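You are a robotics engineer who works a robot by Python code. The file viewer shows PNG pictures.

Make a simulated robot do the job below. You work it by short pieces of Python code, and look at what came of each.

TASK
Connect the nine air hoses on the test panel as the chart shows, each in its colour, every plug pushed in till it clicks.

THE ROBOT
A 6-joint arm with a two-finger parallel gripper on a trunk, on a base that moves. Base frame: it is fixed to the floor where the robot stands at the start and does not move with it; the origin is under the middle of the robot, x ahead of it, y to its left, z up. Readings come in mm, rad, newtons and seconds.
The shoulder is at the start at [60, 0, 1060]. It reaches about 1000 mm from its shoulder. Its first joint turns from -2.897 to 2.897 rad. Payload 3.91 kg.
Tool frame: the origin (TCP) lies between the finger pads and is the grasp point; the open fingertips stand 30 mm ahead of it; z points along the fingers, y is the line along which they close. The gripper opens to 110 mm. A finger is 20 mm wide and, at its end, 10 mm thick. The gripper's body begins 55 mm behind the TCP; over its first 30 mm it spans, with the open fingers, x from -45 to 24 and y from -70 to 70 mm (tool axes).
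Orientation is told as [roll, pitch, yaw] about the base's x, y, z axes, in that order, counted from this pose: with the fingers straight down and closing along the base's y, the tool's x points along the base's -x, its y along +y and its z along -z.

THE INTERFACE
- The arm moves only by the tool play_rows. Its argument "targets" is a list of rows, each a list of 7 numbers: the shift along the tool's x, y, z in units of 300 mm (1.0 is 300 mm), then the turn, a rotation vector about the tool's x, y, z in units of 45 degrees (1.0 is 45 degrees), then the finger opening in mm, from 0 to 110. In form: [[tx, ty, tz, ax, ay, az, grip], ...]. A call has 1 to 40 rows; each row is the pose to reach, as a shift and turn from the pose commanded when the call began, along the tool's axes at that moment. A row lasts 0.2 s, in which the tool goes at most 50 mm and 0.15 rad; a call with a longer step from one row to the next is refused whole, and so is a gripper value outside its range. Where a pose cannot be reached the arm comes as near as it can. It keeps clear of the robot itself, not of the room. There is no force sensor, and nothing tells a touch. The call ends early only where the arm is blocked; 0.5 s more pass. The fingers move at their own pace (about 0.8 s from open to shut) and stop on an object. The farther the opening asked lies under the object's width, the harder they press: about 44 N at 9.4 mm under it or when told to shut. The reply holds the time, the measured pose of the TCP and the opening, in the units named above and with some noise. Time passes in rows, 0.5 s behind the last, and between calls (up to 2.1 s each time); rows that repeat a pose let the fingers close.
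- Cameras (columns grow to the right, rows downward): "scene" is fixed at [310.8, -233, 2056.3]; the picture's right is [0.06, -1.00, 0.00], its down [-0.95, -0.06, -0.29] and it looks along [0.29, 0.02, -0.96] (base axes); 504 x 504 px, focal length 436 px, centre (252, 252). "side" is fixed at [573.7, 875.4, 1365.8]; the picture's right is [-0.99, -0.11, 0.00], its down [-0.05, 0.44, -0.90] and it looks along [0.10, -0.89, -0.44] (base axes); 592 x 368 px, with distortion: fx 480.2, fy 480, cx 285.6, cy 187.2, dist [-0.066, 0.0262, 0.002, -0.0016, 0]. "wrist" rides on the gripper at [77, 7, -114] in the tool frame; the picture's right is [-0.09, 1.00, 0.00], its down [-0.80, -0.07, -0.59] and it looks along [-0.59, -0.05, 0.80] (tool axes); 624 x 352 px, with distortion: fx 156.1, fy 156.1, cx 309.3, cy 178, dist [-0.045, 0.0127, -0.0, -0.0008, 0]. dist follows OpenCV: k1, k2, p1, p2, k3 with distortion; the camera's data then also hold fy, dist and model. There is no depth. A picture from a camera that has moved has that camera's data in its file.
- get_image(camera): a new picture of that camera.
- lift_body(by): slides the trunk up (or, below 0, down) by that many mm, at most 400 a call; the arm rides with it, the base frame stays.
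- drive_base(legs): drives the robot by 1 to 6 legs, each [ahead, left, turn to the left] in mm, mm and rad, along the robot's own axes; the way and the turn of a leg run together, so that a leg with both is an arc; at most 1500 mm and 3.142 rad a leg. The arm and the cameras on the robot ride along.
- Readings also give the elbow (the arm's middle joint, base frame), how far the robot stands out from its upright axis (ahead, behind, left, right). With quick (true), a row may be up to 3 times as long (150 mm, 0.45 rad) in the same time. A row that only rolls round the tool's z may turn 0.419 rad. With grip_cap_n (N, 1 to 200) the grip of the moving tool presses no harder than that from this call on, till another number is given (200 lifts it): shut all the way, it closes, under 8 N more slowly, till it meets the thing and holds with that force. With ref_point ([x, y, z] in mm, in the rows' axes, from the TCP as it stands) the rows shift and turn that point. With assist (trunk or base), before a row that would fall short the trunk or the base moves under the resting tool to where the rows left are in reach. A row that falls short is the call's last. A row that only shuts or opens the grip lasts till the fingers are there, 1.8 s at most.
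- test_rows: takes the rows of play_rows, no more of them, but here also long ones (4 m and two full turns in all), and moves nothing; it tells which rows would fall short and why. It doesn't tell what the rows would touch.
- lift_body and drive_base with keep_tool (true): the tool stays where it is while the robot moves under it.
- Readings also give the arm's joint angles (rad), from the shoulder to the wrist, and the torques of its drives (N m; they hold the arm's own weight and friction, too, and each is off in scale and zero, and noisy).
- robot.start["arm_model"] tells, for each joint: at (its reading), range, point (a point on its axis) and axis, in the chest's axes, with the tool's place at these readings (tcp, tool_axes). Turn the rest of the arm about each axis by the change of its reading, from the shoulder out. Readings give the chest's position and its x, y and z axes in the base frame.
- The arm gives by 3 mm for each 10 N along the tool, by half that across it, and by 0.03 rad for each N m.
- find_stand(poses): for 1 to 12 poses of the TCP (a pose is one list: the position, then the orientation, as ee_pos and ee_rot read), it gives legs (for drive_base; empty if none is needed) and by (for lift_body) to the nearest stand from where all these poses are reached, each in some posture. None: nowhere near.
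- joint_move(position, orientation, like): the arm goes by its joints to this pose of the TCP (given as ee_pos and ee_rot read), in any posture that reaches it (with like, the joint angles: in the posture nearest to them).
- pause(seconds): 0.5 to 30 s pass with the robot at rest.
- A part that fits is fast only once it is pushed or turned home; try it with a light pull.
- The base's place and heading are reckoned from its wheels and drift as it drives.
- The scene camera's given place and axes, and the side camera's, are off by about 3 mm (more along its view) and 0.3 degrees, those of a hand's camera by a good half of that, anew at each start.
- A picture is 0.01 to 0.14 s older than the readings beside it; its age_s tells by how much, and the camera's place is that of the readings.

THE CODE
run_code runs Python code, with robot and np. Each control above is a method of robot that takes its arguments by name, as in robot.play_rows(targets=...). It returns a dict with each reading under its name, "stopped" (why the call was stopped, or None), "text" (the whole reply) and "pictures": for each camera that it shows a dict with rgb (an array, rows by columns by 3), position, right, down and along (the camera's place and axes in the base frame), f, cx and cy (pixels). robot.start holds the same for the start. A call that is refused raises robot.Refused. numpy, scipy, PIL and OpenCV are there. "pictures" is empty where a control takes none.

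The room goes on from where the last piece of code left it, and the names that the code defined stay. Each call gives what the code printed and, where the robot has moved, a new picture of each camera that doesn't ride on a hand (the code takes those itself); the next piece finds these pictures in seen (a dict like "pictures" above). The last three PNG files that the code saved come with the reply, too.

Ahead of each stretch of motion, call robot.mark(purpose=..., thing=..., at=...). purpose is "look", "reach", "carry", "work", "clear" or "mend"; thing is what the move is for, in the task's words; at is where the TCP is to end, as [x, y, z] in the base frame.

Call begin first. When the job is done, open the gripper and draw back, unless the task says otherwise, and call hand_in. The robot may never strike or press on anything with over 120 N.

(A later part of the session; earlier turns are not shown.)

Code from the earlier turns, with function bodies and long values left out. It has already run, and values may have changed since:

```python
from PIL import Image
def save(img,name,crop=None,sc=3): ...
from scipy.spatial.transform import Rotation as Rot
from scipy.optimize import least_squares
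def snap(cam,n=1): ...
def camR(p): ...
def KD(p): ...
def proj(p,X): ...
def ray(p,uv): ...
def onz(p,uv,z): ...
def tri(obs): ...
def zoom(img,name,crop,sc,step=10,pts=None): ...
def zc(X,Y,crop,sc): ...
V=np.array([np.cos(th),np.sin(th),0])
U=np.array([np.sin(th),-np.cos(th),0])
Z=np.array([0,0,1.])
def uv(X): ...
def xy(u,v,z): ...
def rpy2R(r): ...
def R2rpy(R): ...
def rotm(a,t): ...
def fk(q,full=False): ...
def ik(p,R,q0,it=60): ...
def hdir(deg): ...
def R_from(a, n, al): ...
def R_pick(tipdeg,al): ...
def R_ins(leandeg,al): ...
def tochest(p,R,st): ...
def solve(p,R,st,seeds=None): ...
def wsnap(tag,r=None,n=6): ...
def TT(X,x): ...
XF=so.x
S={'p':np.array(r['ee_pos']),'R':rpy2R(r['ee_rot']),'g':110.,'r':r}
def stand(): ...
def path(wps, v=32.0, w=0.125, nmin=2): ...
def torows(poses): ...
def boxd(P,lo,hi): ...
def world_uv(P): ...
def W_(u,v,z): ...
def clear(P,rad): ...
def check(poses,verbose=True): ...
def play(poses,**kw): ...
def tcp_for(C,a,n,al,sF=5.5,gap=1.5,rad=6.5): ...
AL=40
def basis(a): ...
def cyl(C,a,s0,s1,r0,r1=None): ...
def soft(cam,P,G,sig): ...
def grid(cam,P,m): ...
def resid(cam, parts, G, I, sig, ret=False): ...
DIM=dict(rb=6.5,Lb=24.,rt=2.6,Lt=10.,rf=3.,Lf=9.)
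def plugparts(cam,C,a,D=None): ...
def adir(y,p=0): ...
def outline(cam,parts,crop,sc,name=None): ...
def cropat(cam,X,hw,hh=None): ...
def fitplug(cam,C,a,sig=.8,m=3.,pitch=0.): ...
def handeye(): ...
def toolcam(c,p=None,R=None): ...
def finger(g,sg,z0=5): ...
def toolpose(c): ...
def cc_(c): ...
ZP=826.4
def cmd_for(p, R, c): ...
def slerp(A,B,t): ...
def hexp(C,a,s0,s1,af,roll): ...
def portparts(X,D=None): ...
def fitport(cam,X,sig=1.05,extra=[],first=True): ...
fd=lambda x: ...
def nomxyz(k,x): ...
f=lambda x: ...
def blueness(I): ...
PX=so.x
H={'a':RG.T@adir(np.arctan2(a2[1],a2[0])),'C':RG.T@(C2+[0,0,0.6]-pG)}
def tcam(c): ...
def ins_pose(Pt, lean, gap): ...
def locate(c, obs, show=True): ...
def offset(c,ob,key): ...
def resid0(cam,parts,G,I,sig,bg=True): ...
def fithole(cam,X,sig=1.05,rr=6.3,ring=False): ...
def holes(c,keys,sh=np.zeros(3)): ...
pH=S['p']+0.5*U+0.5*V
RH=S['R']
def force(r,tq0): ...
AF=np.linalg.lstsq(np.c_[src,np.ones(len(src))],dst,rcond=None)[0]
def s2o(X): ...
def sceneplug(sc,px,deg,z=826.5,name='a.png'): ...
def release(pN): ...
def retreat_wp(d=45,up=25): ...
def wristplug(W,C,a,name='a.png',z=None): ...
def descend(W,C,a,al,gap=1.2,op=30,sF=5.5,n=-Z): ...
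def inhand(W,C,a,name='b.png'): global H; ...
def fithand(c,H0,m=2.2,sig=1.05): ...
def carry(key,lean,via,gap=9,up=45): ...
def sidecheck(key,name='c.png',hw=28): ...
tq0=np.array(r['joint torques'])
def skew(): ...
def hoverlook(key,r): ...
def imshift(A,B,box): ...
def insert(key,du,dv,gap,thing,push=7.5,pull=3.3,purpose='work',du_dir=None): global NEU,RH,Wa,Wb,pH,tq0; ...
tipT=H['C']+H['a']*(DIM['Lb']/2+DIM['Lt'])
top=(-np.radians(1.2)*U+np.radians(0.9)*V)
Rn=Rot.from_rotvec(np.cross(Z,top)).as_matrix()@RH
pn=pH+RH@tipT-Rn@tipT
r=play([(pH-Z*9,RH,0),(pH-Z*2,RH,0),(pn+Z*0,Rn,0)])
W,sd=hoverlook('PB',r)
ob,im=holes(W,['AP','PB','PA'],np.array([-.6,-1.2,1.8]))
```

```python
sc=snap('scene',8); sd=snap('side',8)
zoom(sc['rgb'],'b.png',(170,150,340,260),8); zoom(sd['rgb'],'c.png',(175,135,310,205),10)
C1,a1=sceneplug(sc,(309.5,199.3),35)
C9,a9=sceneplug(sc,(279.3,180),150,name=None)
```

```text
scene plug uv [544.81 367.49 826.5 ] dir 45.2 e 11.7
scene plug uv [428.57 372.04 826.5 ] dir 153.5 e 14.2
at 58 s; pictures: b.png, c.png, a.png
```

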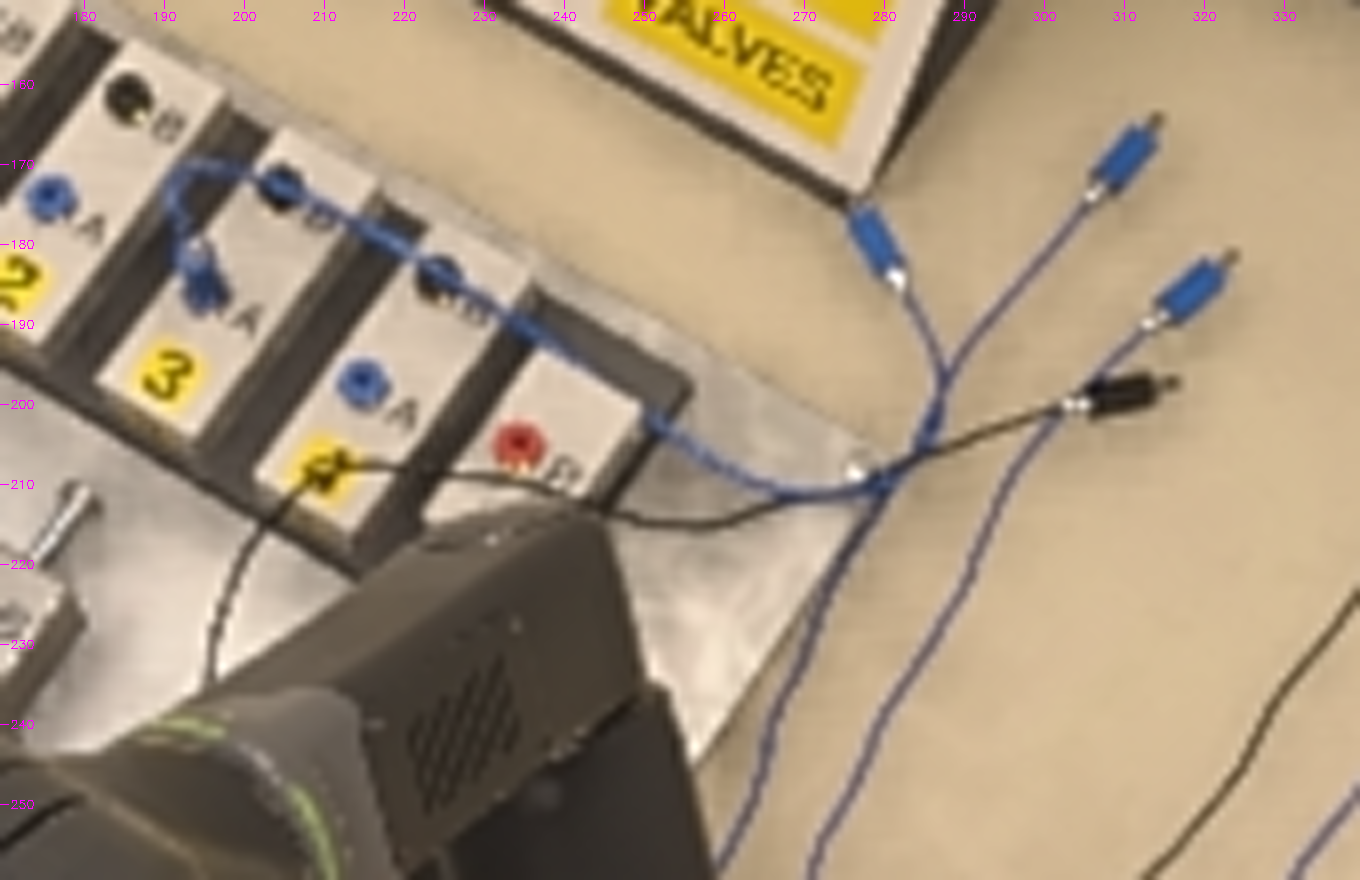

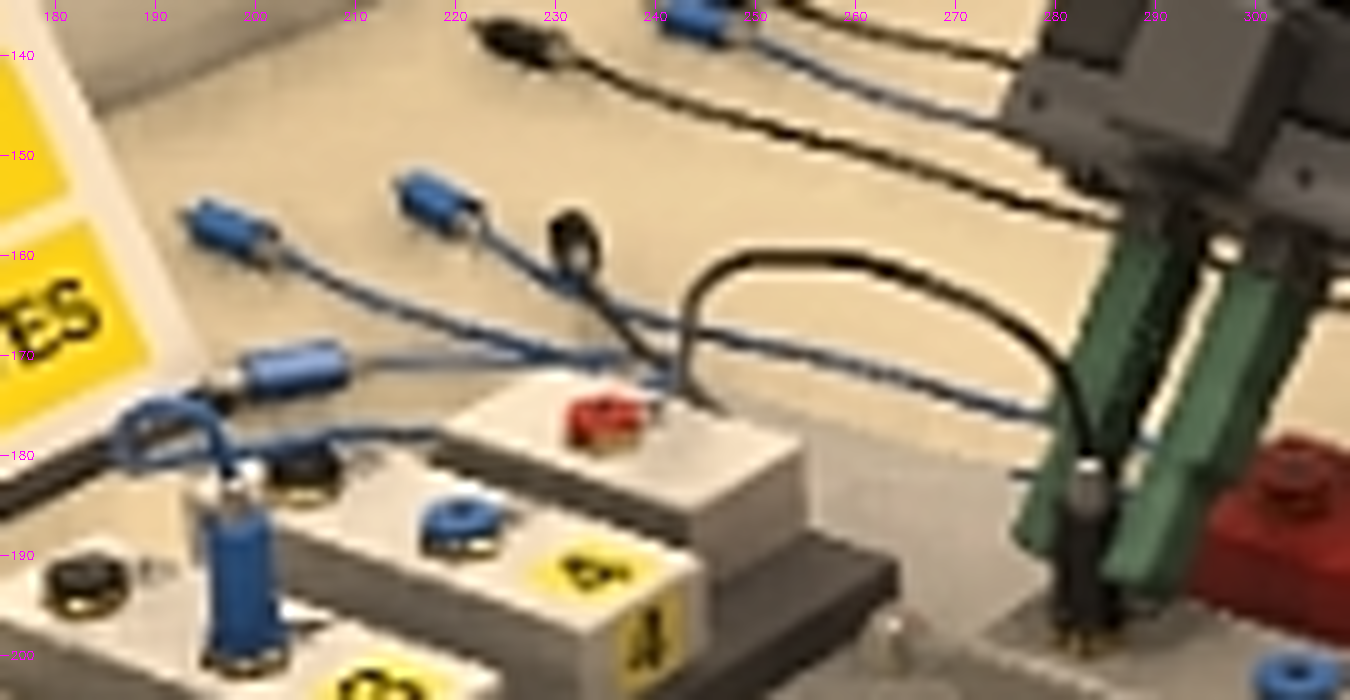

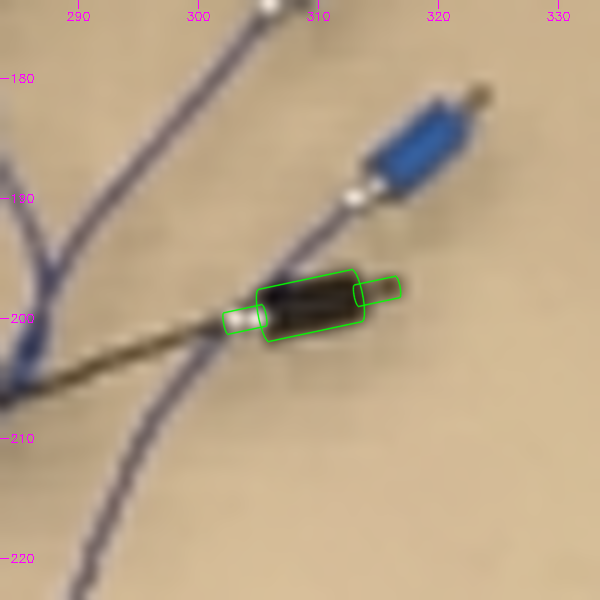

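```python
def letgo(thing):
    robot.mark(purpose='clear',thing=thing,at=retreat_wp()[0].round().tolist())
    return play([(pH-Z*NEU,RH,32.)]*2)
C1,a1=C9,a9
pg,Rg=tcp_for(C1,a1,-Z,AL,gap=0.5,sF=4)
pre=pg+Z*45-a1*20
def Rvia(lean,tilt): 
    # hand with its camera side toward `lean`, fingers tipped by `tilt` degrees toward that side (below 0: away from it)
    return R_pick(lean,90-tilt)
letgo('black hose plug in PUSH B')
w0=retreat_wp()
ps_=path([w0,(W_(450,110,1040),Rvia(-60,-5),32),(W_(490,220,1030),Rvia(-140,25),32),(pre+Z*50-a1*10,Rg,30),(pre,Rg,30)]); check(ps_); print(robot.test_rows(targets=torows(ps_[:40]))['text'])
check(ps_+[(pg,Rg,30)])
```

```text
t 58.7 stop None err [ 1.27 -1.45  0.84] mrad [-1.  3. -1.] grip 32.2 chest z 1060.6
rows 37 clear (64.5, 'hand', 'air', 0) jointmargin 0.31 maxdq 0.19 min|q5| 0.93 q [0.15 1.23 0.71 0.96 1.1  1.47]
would fall short: row 31, 32, 33, 34, 35, 36, 37 (row 31: joint 6 at its end (1 is at the shoulder); short by 5.0 mm and 1.902 rad; another posture of the arm reaches the last pose; with assist the robot looks for a place from which the rows are in reach)
rows 38 clear (25.9, 'hand', 'plate', 37) jointmargin 0.31 maxdq 0.19 min|q5| 0.93 q [0.12 1.32 0.66 0.97 1.06 1.45]
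at 59 s; pictures: scene, side
```

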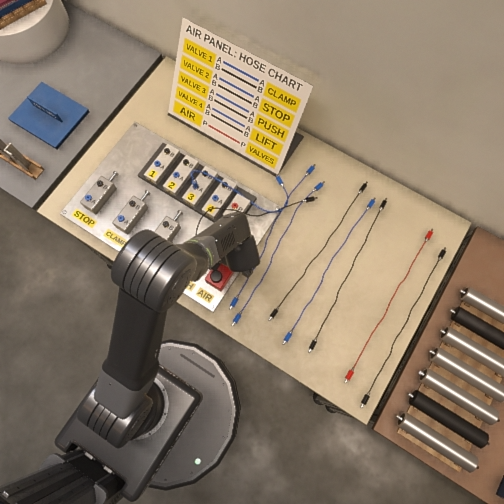

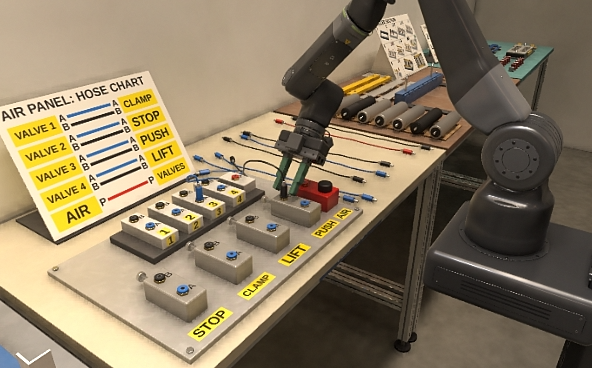

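```python
def torows(poses):
    out=[];prev=np.zeros(3)
    for p,R,g in poses:
        w=Rot.from_matrix(S['R'].T@R).as_rotvec(); n=np.linalg.norm(w)
        if n>1e-6:
            w2=w*(n-2*np.pi)/n
            if np.linalg.norm(w2-prev)<np.linalg.norm(w-prev): w=w2
        prev=w; out.append([*map(float,S['R'].T@(p-S['p'])/300),*map(float,w/(np.pi/4)),float(g)])
    return out
def test(ps_):
    t=robot.test_rows(targets=torows(ps_[:40]))['text']; print(t); return t.startswith('every row is in reach')
ps_=path([w0,(W_(450,110,1040),Rvia(-60,-5),32),(W_(490,220,1030),Rvia(-140,25),32),(pre+Z*50-a1*10,Rg,30),(pre,Rg,30)],w=0.135); check(ps_)
if test(ps_):
    robot.mark(purpose='reach',thing='blue hose, second plug',at=pg.round().tolist())
    r=play(ps_); W=wsnap('X_l pre',r); C2,a2=wristplug(W,C1,a1)
```

```text
rows 34 clear (64.9, 'hand', 'air', 0) jointmargin 0.31 maxdq 0.20 min|q5| 0.93 q [0.15 1.23 0.71 0.96 1.1  1.47]
every row is in reach
t 66.0 stop None err [ 0.77 -1.02 -1.34] mrad [ 3.  4. -3.] grip 29.9 chest z 1059.8
wrist plug [428.52 374.72 824.4 ] moved [-1.87 -1.86  0.  ] dir 148.2 (was 153.7) e 11.0
cam-cmd [ 2.71 -0.62 -0.87] ee-cmd [ 0.77 -1.02 -1.34]
at 66 s; pictures: scene, side, a.png
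```

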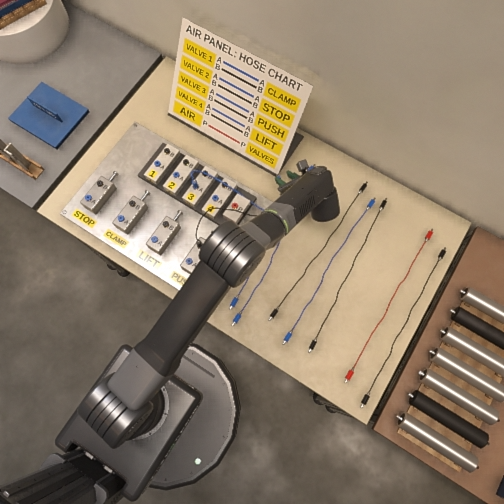

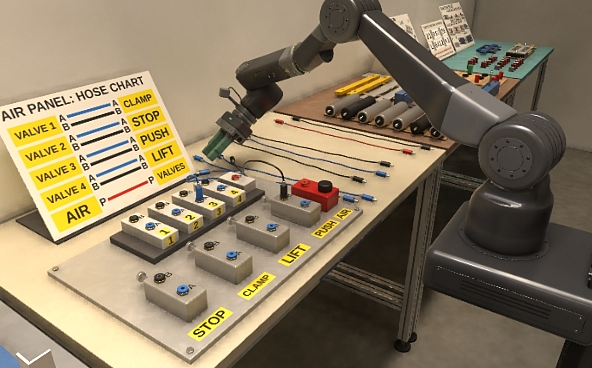

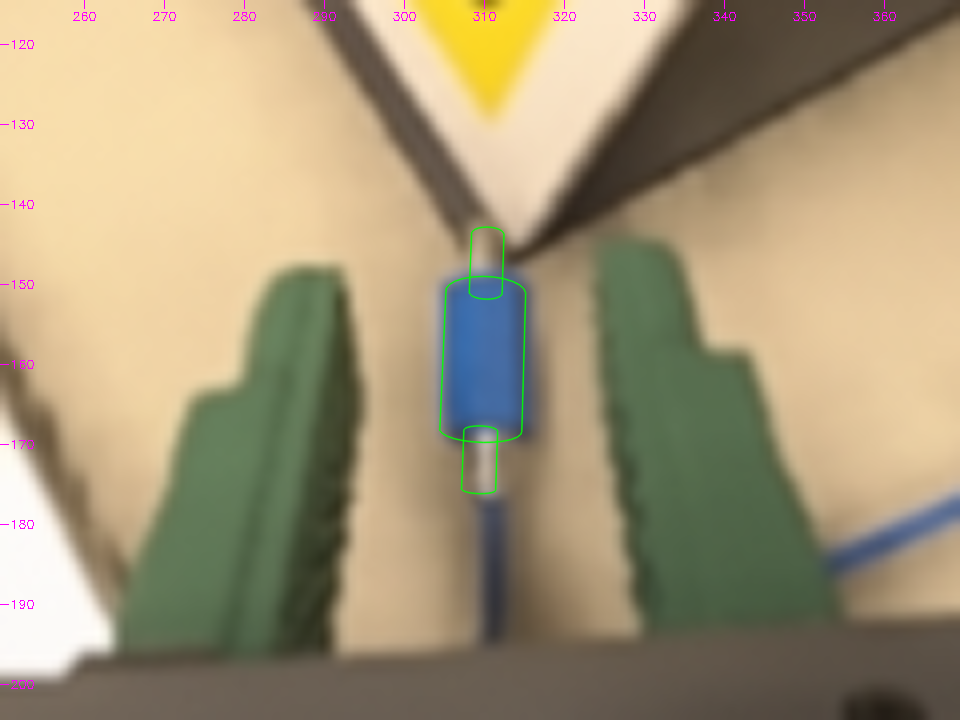

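```python
def fitplug2(cam,C,a,sig=1.05,m=2.2):
    x=np.array([C[0],C[1],np.arctan2(a[1],a[0])*20]); h=DIM['Lb']/2
    def parts(x):
        C_=np.array([x[0],x[1],C[2]]); a_=adir(x[2]/20)
        return [cyl(C_,a_,-h-10,-h,2.6,4.5),cyl(C_,a_,-h,h,DIM['rb']),cyl(C_,a_,h,h+DIM['Lt'],DIM['rt'])]
    for it in range(2):
        G,I=grid(cam,parts(x)[1],m); x0=x.copy()
        so=least_squares(lambda d:resid0(cam,parts(x0+d-10),G,I,sig),np.ones(3)*10,diff_step=5e-3,loss='soft_l1',f_scale=12); x=x0+so.x-10
    return np.array([x[0],x[1],C[2]]),adir(x[2]/20),so.fun.std()
def wristplug(W,C,a,name='a.png',z=None,coarse=True):
    c=cc_(W); C=C.copy(); C[2]=ZP if z is None else z
    C2,a2,e=fitplug(c,C,a,sig=1.05,m=2.5) if coarse else (C,a,0)
    C2,a2,e=fitplug2(c,C2,a2)
    print('wrist plug',world_uv(C2)[0],'moved',C2-C,'dir %.1f (was %.1f)'%(np.degrees(np.arctan2(a2@V,a2@U)),np.degrees(np.arctan2(a@V,a@U))),'e %.1f'%e)
    if name: outline(c,plugparts(c,C2,a2),cropat(c,C2,45,36),11,name)
    pt,Rt_=toolpose(W); print('cam-cmd',pt-S['p'],'ee-cmd',np.array(S['r']['ee_pos'])-S['p'])
    return C2,a2
C2,a2=wristplug(W,C2,a1,coarse=False)
```

```text
wrist plug [428.51 374.8  824.4 ] moved [ 0.07 -0.04  0.  ] dir 150.4 (was 153.7) e 12.9
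cam-cmd [ 2.71 -0.62 -0.87] ee-cmd [ 0.77 -1.02 -1.34]
at 66 s; pictures: a.png
```

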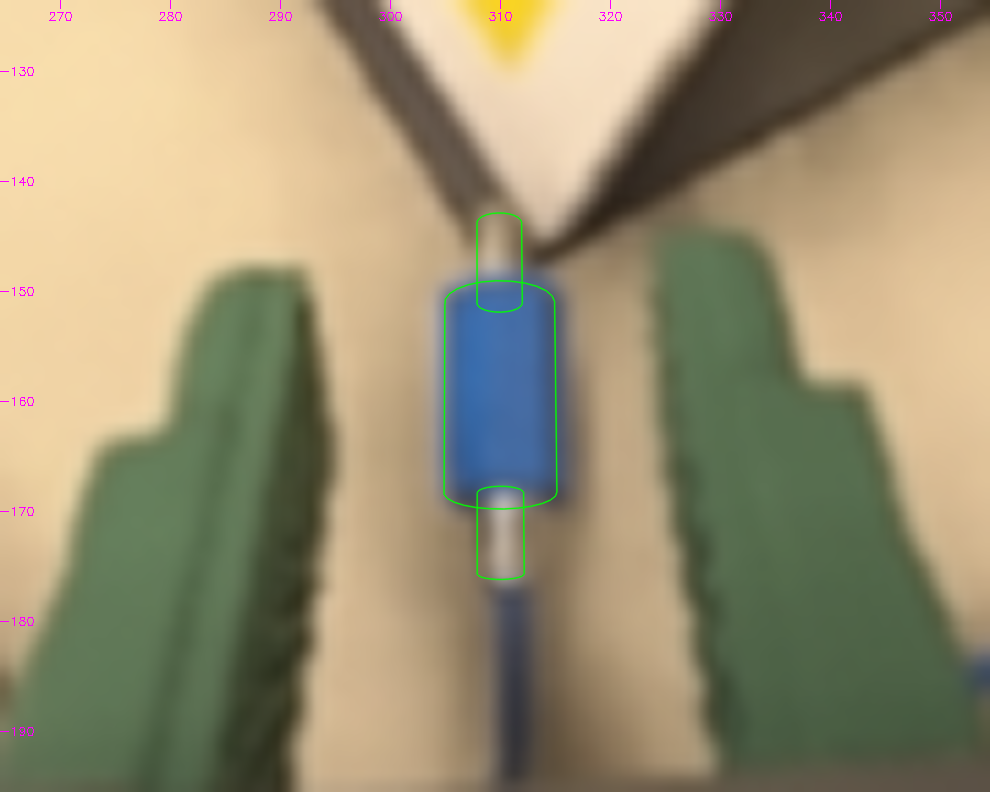

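```python
def nmin(al): return 30*np.sin(np.radians(al))+10*np.cos(np.radians(al))-7.3
def grab(W,C,a,al,sF=5.5,gap=0.3,op=30,lift=None,n=-Z):
    global H
    ps_,pg,Rg=descend(W,C,a,al,gap=gap,sF=sF,op=op,n=n)
    r=play(ps_); r=play([(S['p'],S['R'],0.)]); Wc=wsnap('closed',r,4)
    pt,Rt_=toolpose(Wc); ee=np.array(r['ee_pos']); pz=pt.copy(); pz[2]=S['p'][2]+0.35*(pt-S['p'])[2]+0.35*(ee-S['p'])[2]
    Ra=Rot.from_matrix([Rt_,rpy2R(r['ee_rot']),S['R']]).mean().as_matrix()
    a_=Ra.T@a; a_[1]=0; a_/=np.linalg.norm(a_); n_=np.array([-a_[2],0,a_[0]]); C_=Ra.T@(C+[0,0,.6]-pz)
    nn=max(C_@n_,nmin(al)); print('n raw %.1f min %.1f s %.1f'%(C_@n_,nmin(al),C_@a_),r['joint torques'])
    H={'a':a_,'C':a_*(C_@a_)+n_*nn+[0,-.45,0]}
    if not 13<r['gripper_width']<15.5: outline(tcam(Wc),plugparts(tcam(Wc),H['C'],H['a']),(270,115,350,195),11,'a.png'); raise RuntimeError('odd width')
    f1=fithand(Wc,H)
    r=play(path([(S['p']+(Z*50 if lift is None else lift),S['R'],0)],v=24)); Wl=wsnap('lift',r,4); f2=fithand(Wl,H)
    print('tip fit closed',f1,'lifted',f2)
    Image.fromarray(np.hstack([outline(tcam(c),plugparts(tcam(c),H['C'],H['a']),(285,125,335,195),11) for c in(Wc,Wl)])).save('a.png')
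    return f1[0],f2[0]
def sethand(d): H['C']=H['C']+[0,d[0],0]+H['a']*d[1]; skew()
a2=hdir(151.3)
f1,f2=grab(W,C2,a2,AL,sF=4.5,lift=Z*50-a2*15)
```

```text
rows 4 clear (23.8, 'hand', 'plate', 3) jointmargin 0.68 maxdq 0.04 min|q5| 1.01 q [0.13 1.29 0.71 0.99 1.01 1.44]
t 67.3 stop None err [ 0.37 -1.67 -0.52] mrad [2. 5. 1.] grip 29.9 chest z 1059.8
t 68.0 stop None err [-0.03 -1.47 -0.52] mrad [3. 5. 0.] grip 12.4 chest z 1059.8
n raw 20.8 min 19.6 s 18.9 [0.15, -42.63, 0.03, -9.91, 0.24, 0.13, -0.03]
Traceback (most recent call last):
  File "code49", line 20, in <module>
    f1,f2=grab(W,C2,a2,AL,sF=4.5,lift=Z*50-a2*15)
          ~~~~^^^^^^^^^^^^^^^^^^^^^^^^^^^^^^^^^^^
  File "code49", line 12, in grab
    if not 13<r['gripper_width']<15.5: outline(tcam(Wc),plugparts(tcam(Wc),H['C'],H['a']),(270,115,350,195),11,'a.png'); raise RuntimeError('odd width')
                                                                                                                         ^^^^^^^^^^^^^^^^^^^^^^^^^^^^^^^
RuntimeError: odd width
at 68 s; pictures: scene, side, a.png
```

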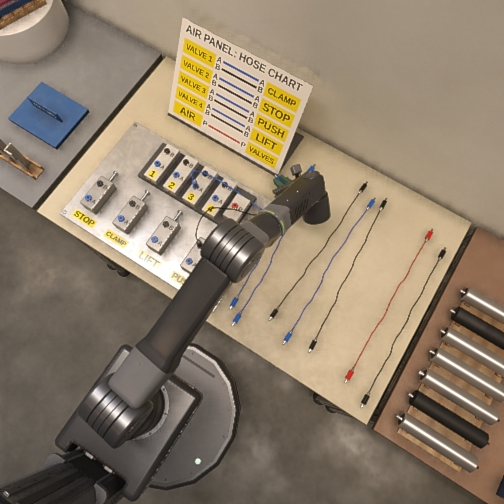

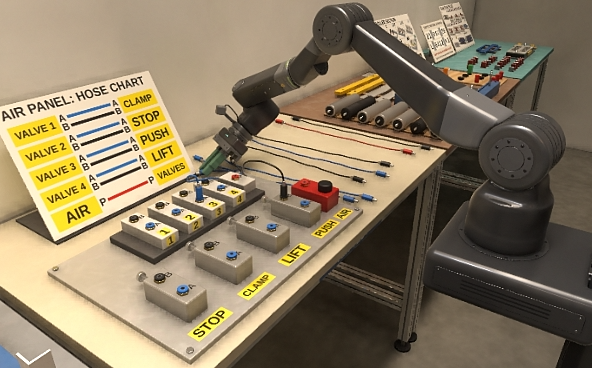

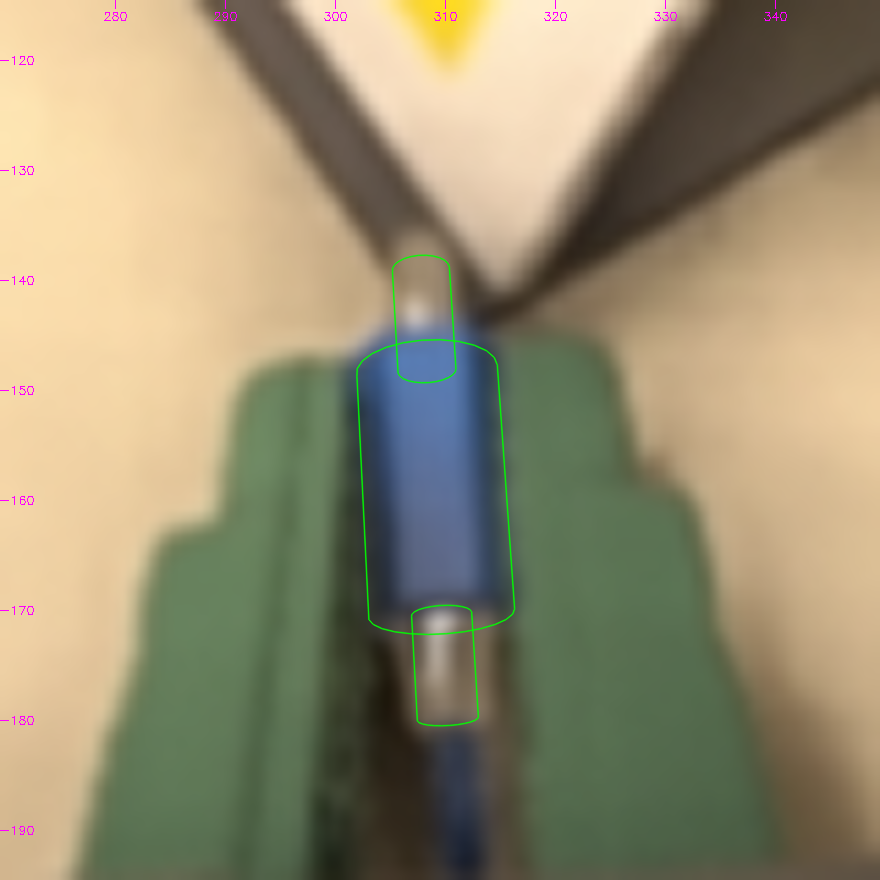

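```python
robot.mark(purpose='carry',thing='blue hose, second plug to PUSH A',at=ins_pose(nomxyz('PA',PX),-170,-10)[0].round().tolist())
r=play(path([(S['p']+Z*40-a2*12,S['R'],0),(S['p']+Z*95-a2*25-V*20,S['R'],0)],v=26)); W=wsnap('X_l lift',r)
outline(tcam(W),plugparts(tcam(W),H['C'],H['a']),(280,120,340,195),12,'a.png')
sd=snap('side',10); pt,Rt_=toolpose(W)
def o2s(X):
    Ai=np.linalg.inv(AF[:2]); return np.r_[(X[:2]-AF[2])@Ai,X[2]]
Cs=o2s(pt+Rt_@H['C']); as_=rotm(Z,-XF[3])@Rt_@H['a']
outline(sd,plugparts(sd,Cs,as_),cropat(sd,Cs,22),20,'c.png')
```

```text
t 69.6 stop None err [ 1.48 -1.41 -0.72] mrad [3. 5. 0.] grip 12.4 chest z 1059.8
at 70 s; pictures: scene, side, a.png, c.png
```

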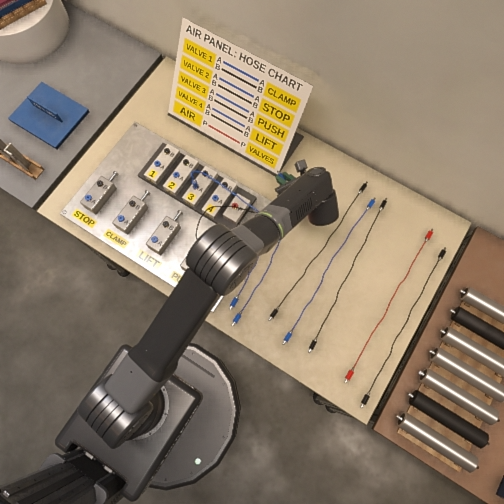

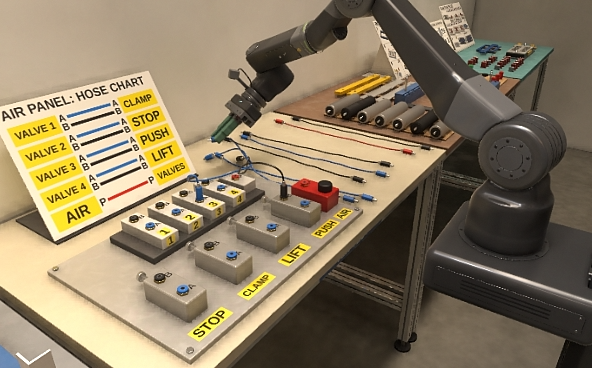

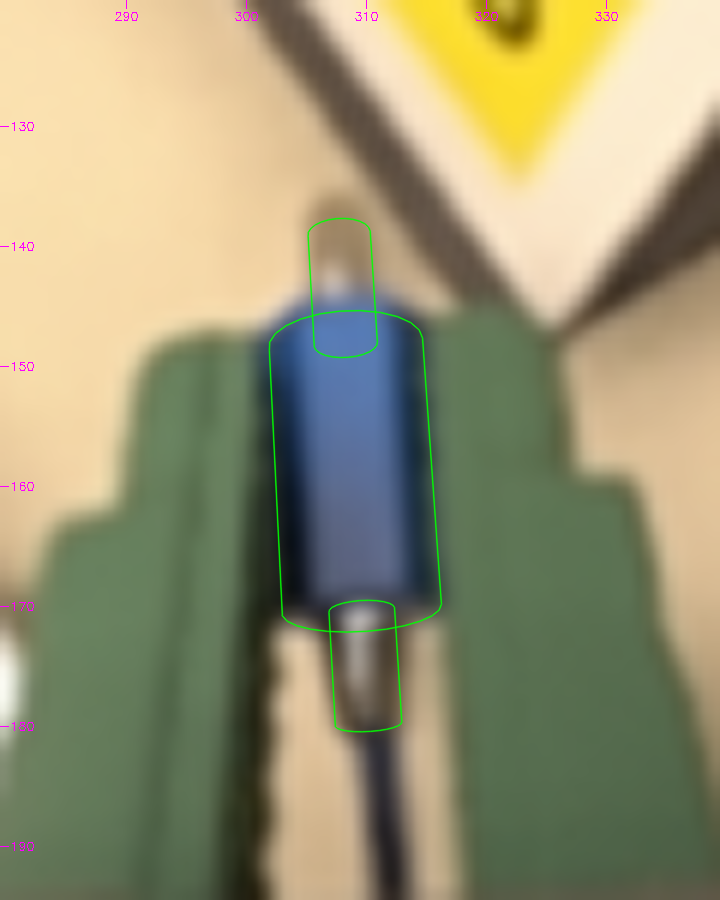

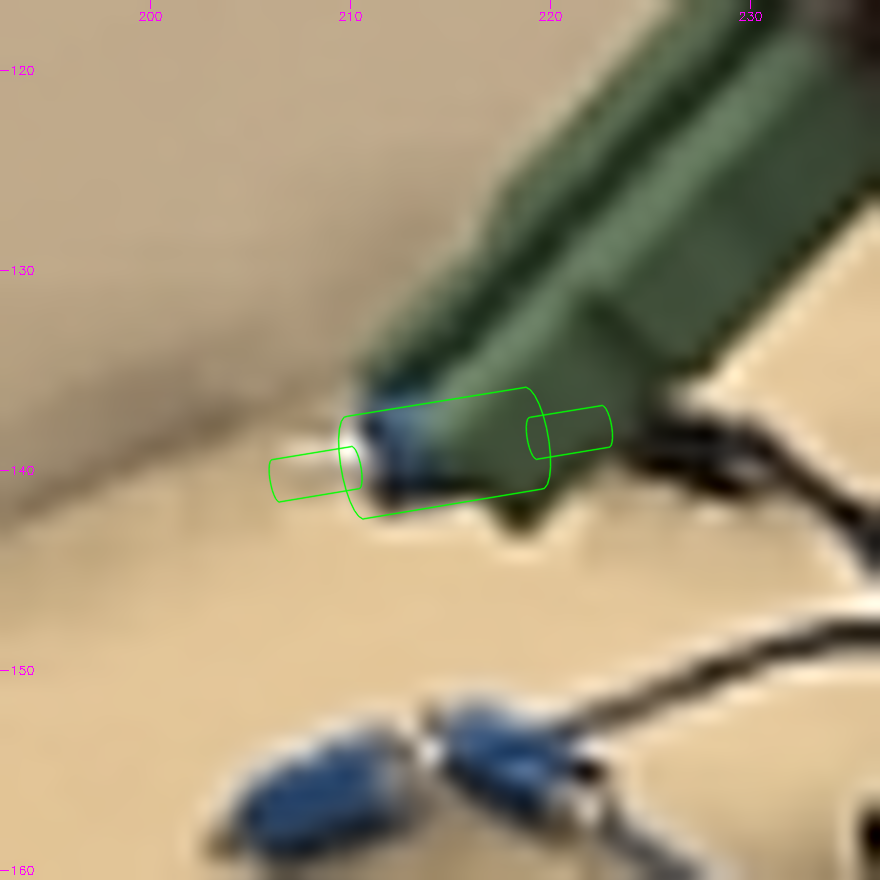

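```python
sc=snap('scene',8)
zoom(sc['rgb'],'b.png',(180,140,350,270),8); zoom(sd['rgb'],'c.png',(180,120,310,205),10); zoom(W['rgb'],'a.png',(0,0,624,352),2,step=40)
```

```text
at 70 s; pictures: b.png, c.png, a.png
```

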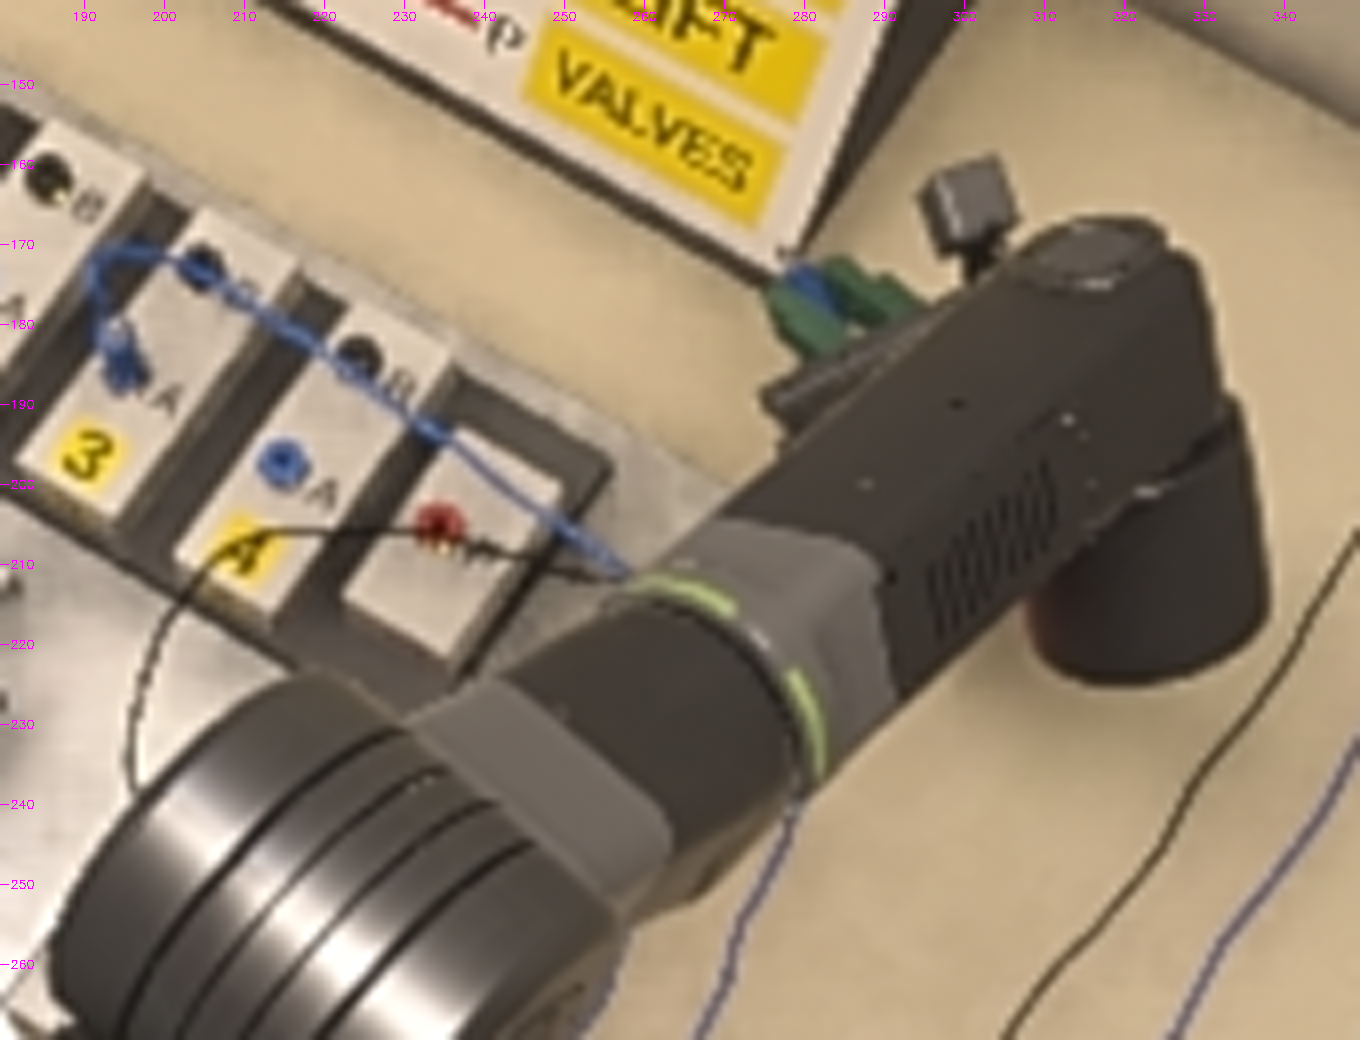

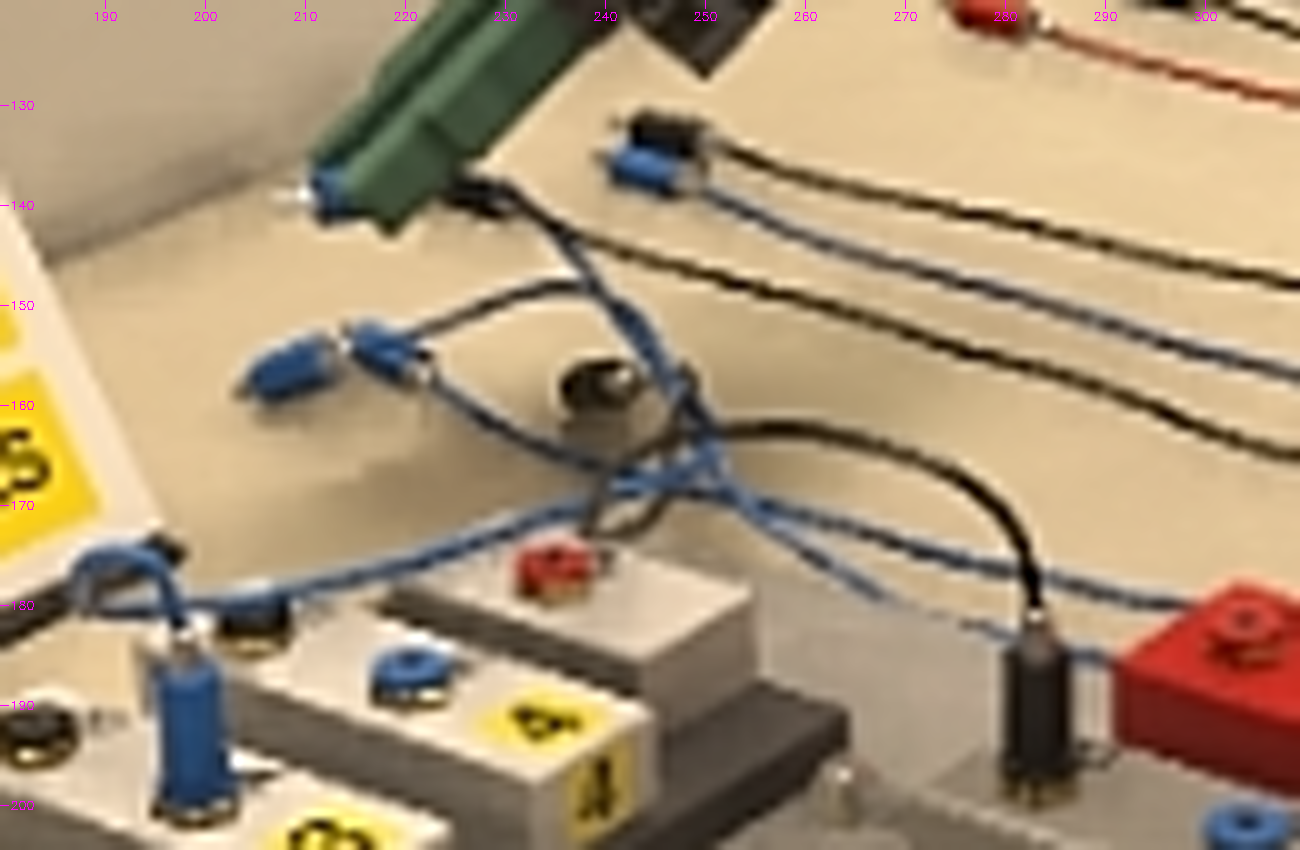

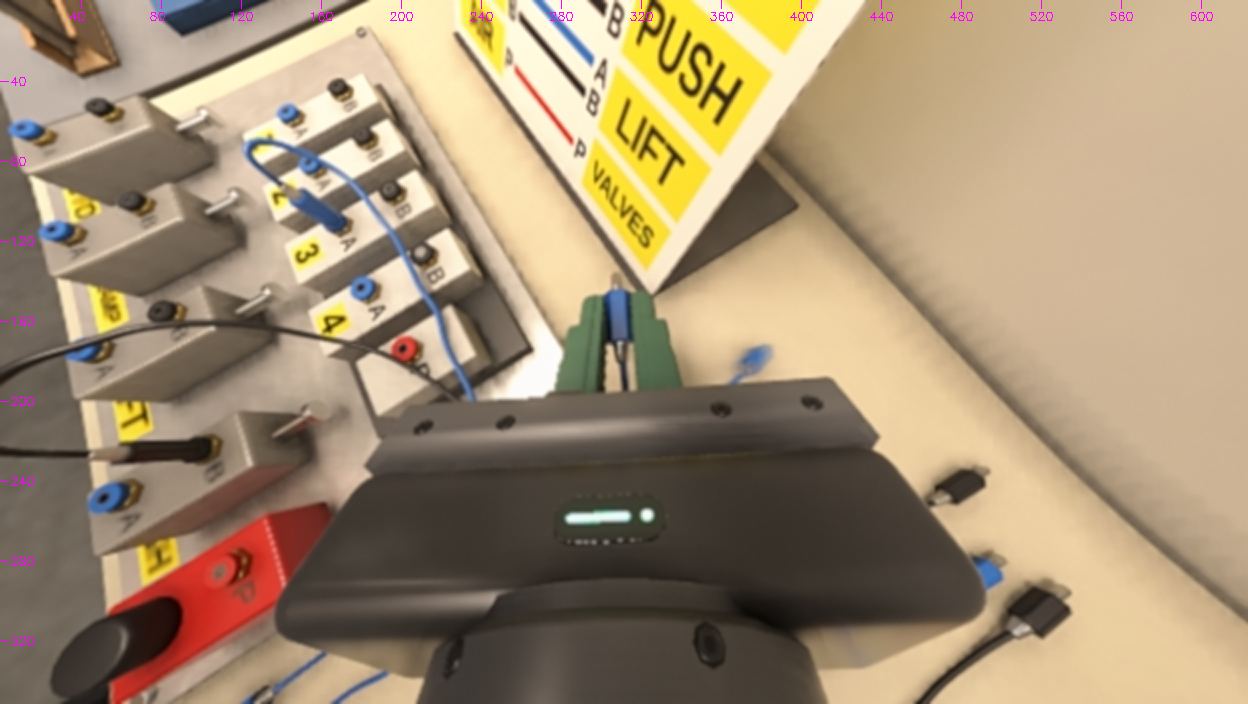

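```python
def pitchH(deg,dn=0.):
    a=H['a']; n=np.array([-a[2],0,a[0]]); t=np.radians(deg); H['a']=a*np.cos(t)-n*np.sin(t); H['a']/=np.linalg.norm(H['a']); H['C']=H['C']+n*dn
pitchH(7,-1.3); f=fithand(W,H); print(f); sethand(f[0]); print(H)
im0=outline(tcam(W),plugparts(tcam(W),H['C'],H['a']),(280,120,340,195),12,'a.png')
ps_,pi_,t=carry('PA',-150,[(W_(500,230,985),Rvia(-195,30)),(W_(480,70,1030),Rvia(-170,-5)),(W_(395,-25,1010),Rvia(-152,-38))],gap=9,up=40)
```

```text
(array([0.25, 0.34]), np.float64(12.149997192386826))
skew deg 0.7
{'a': array([0.73, 0.01, 0.68]), 'C': array([-2.55, -0.43, 27.23])}
rows 20 clear (65.5, 'hand', 'cyl2', 19) jointmargin 0.30 maxdq 0.17 min|q5| 0.89 q [-0.78  0.77  2.01 -1.03  0.97  2.7 ]
every row is in reach
at 70 s; pictures: scene, side, a.png
```

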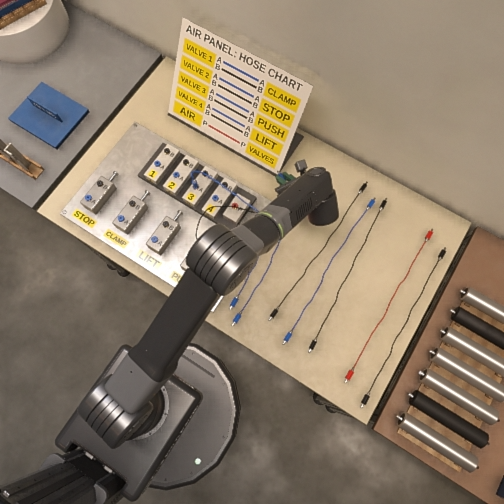

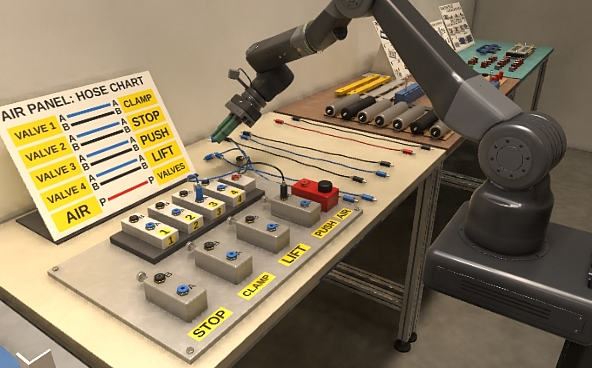

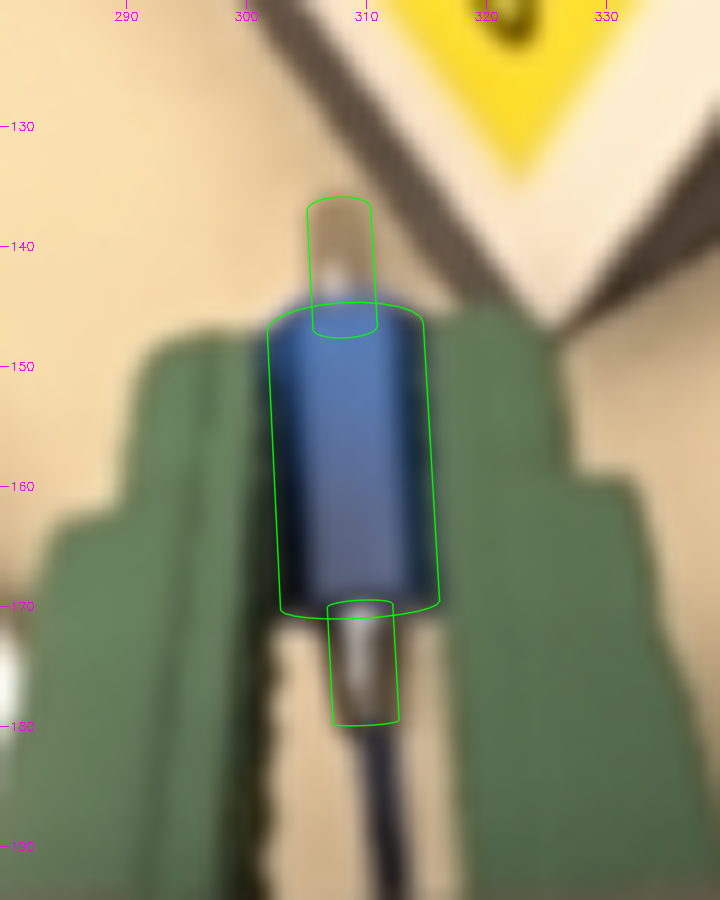

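```python
r=play(ps_); W,sd=hoverlook('PA',r)
sc=snap('scene',6); zoom(sc['rgb'],'a.png',(150,140,350,340),6)
```

```text
t 75.4 stop None err [ 0.47 -0.28  0.65] mrad [ 2.  5. -0.] grip 12.4 chest z 1059.9
at 75 s; pictures: scene, side, b.png, c.png, a.png
```

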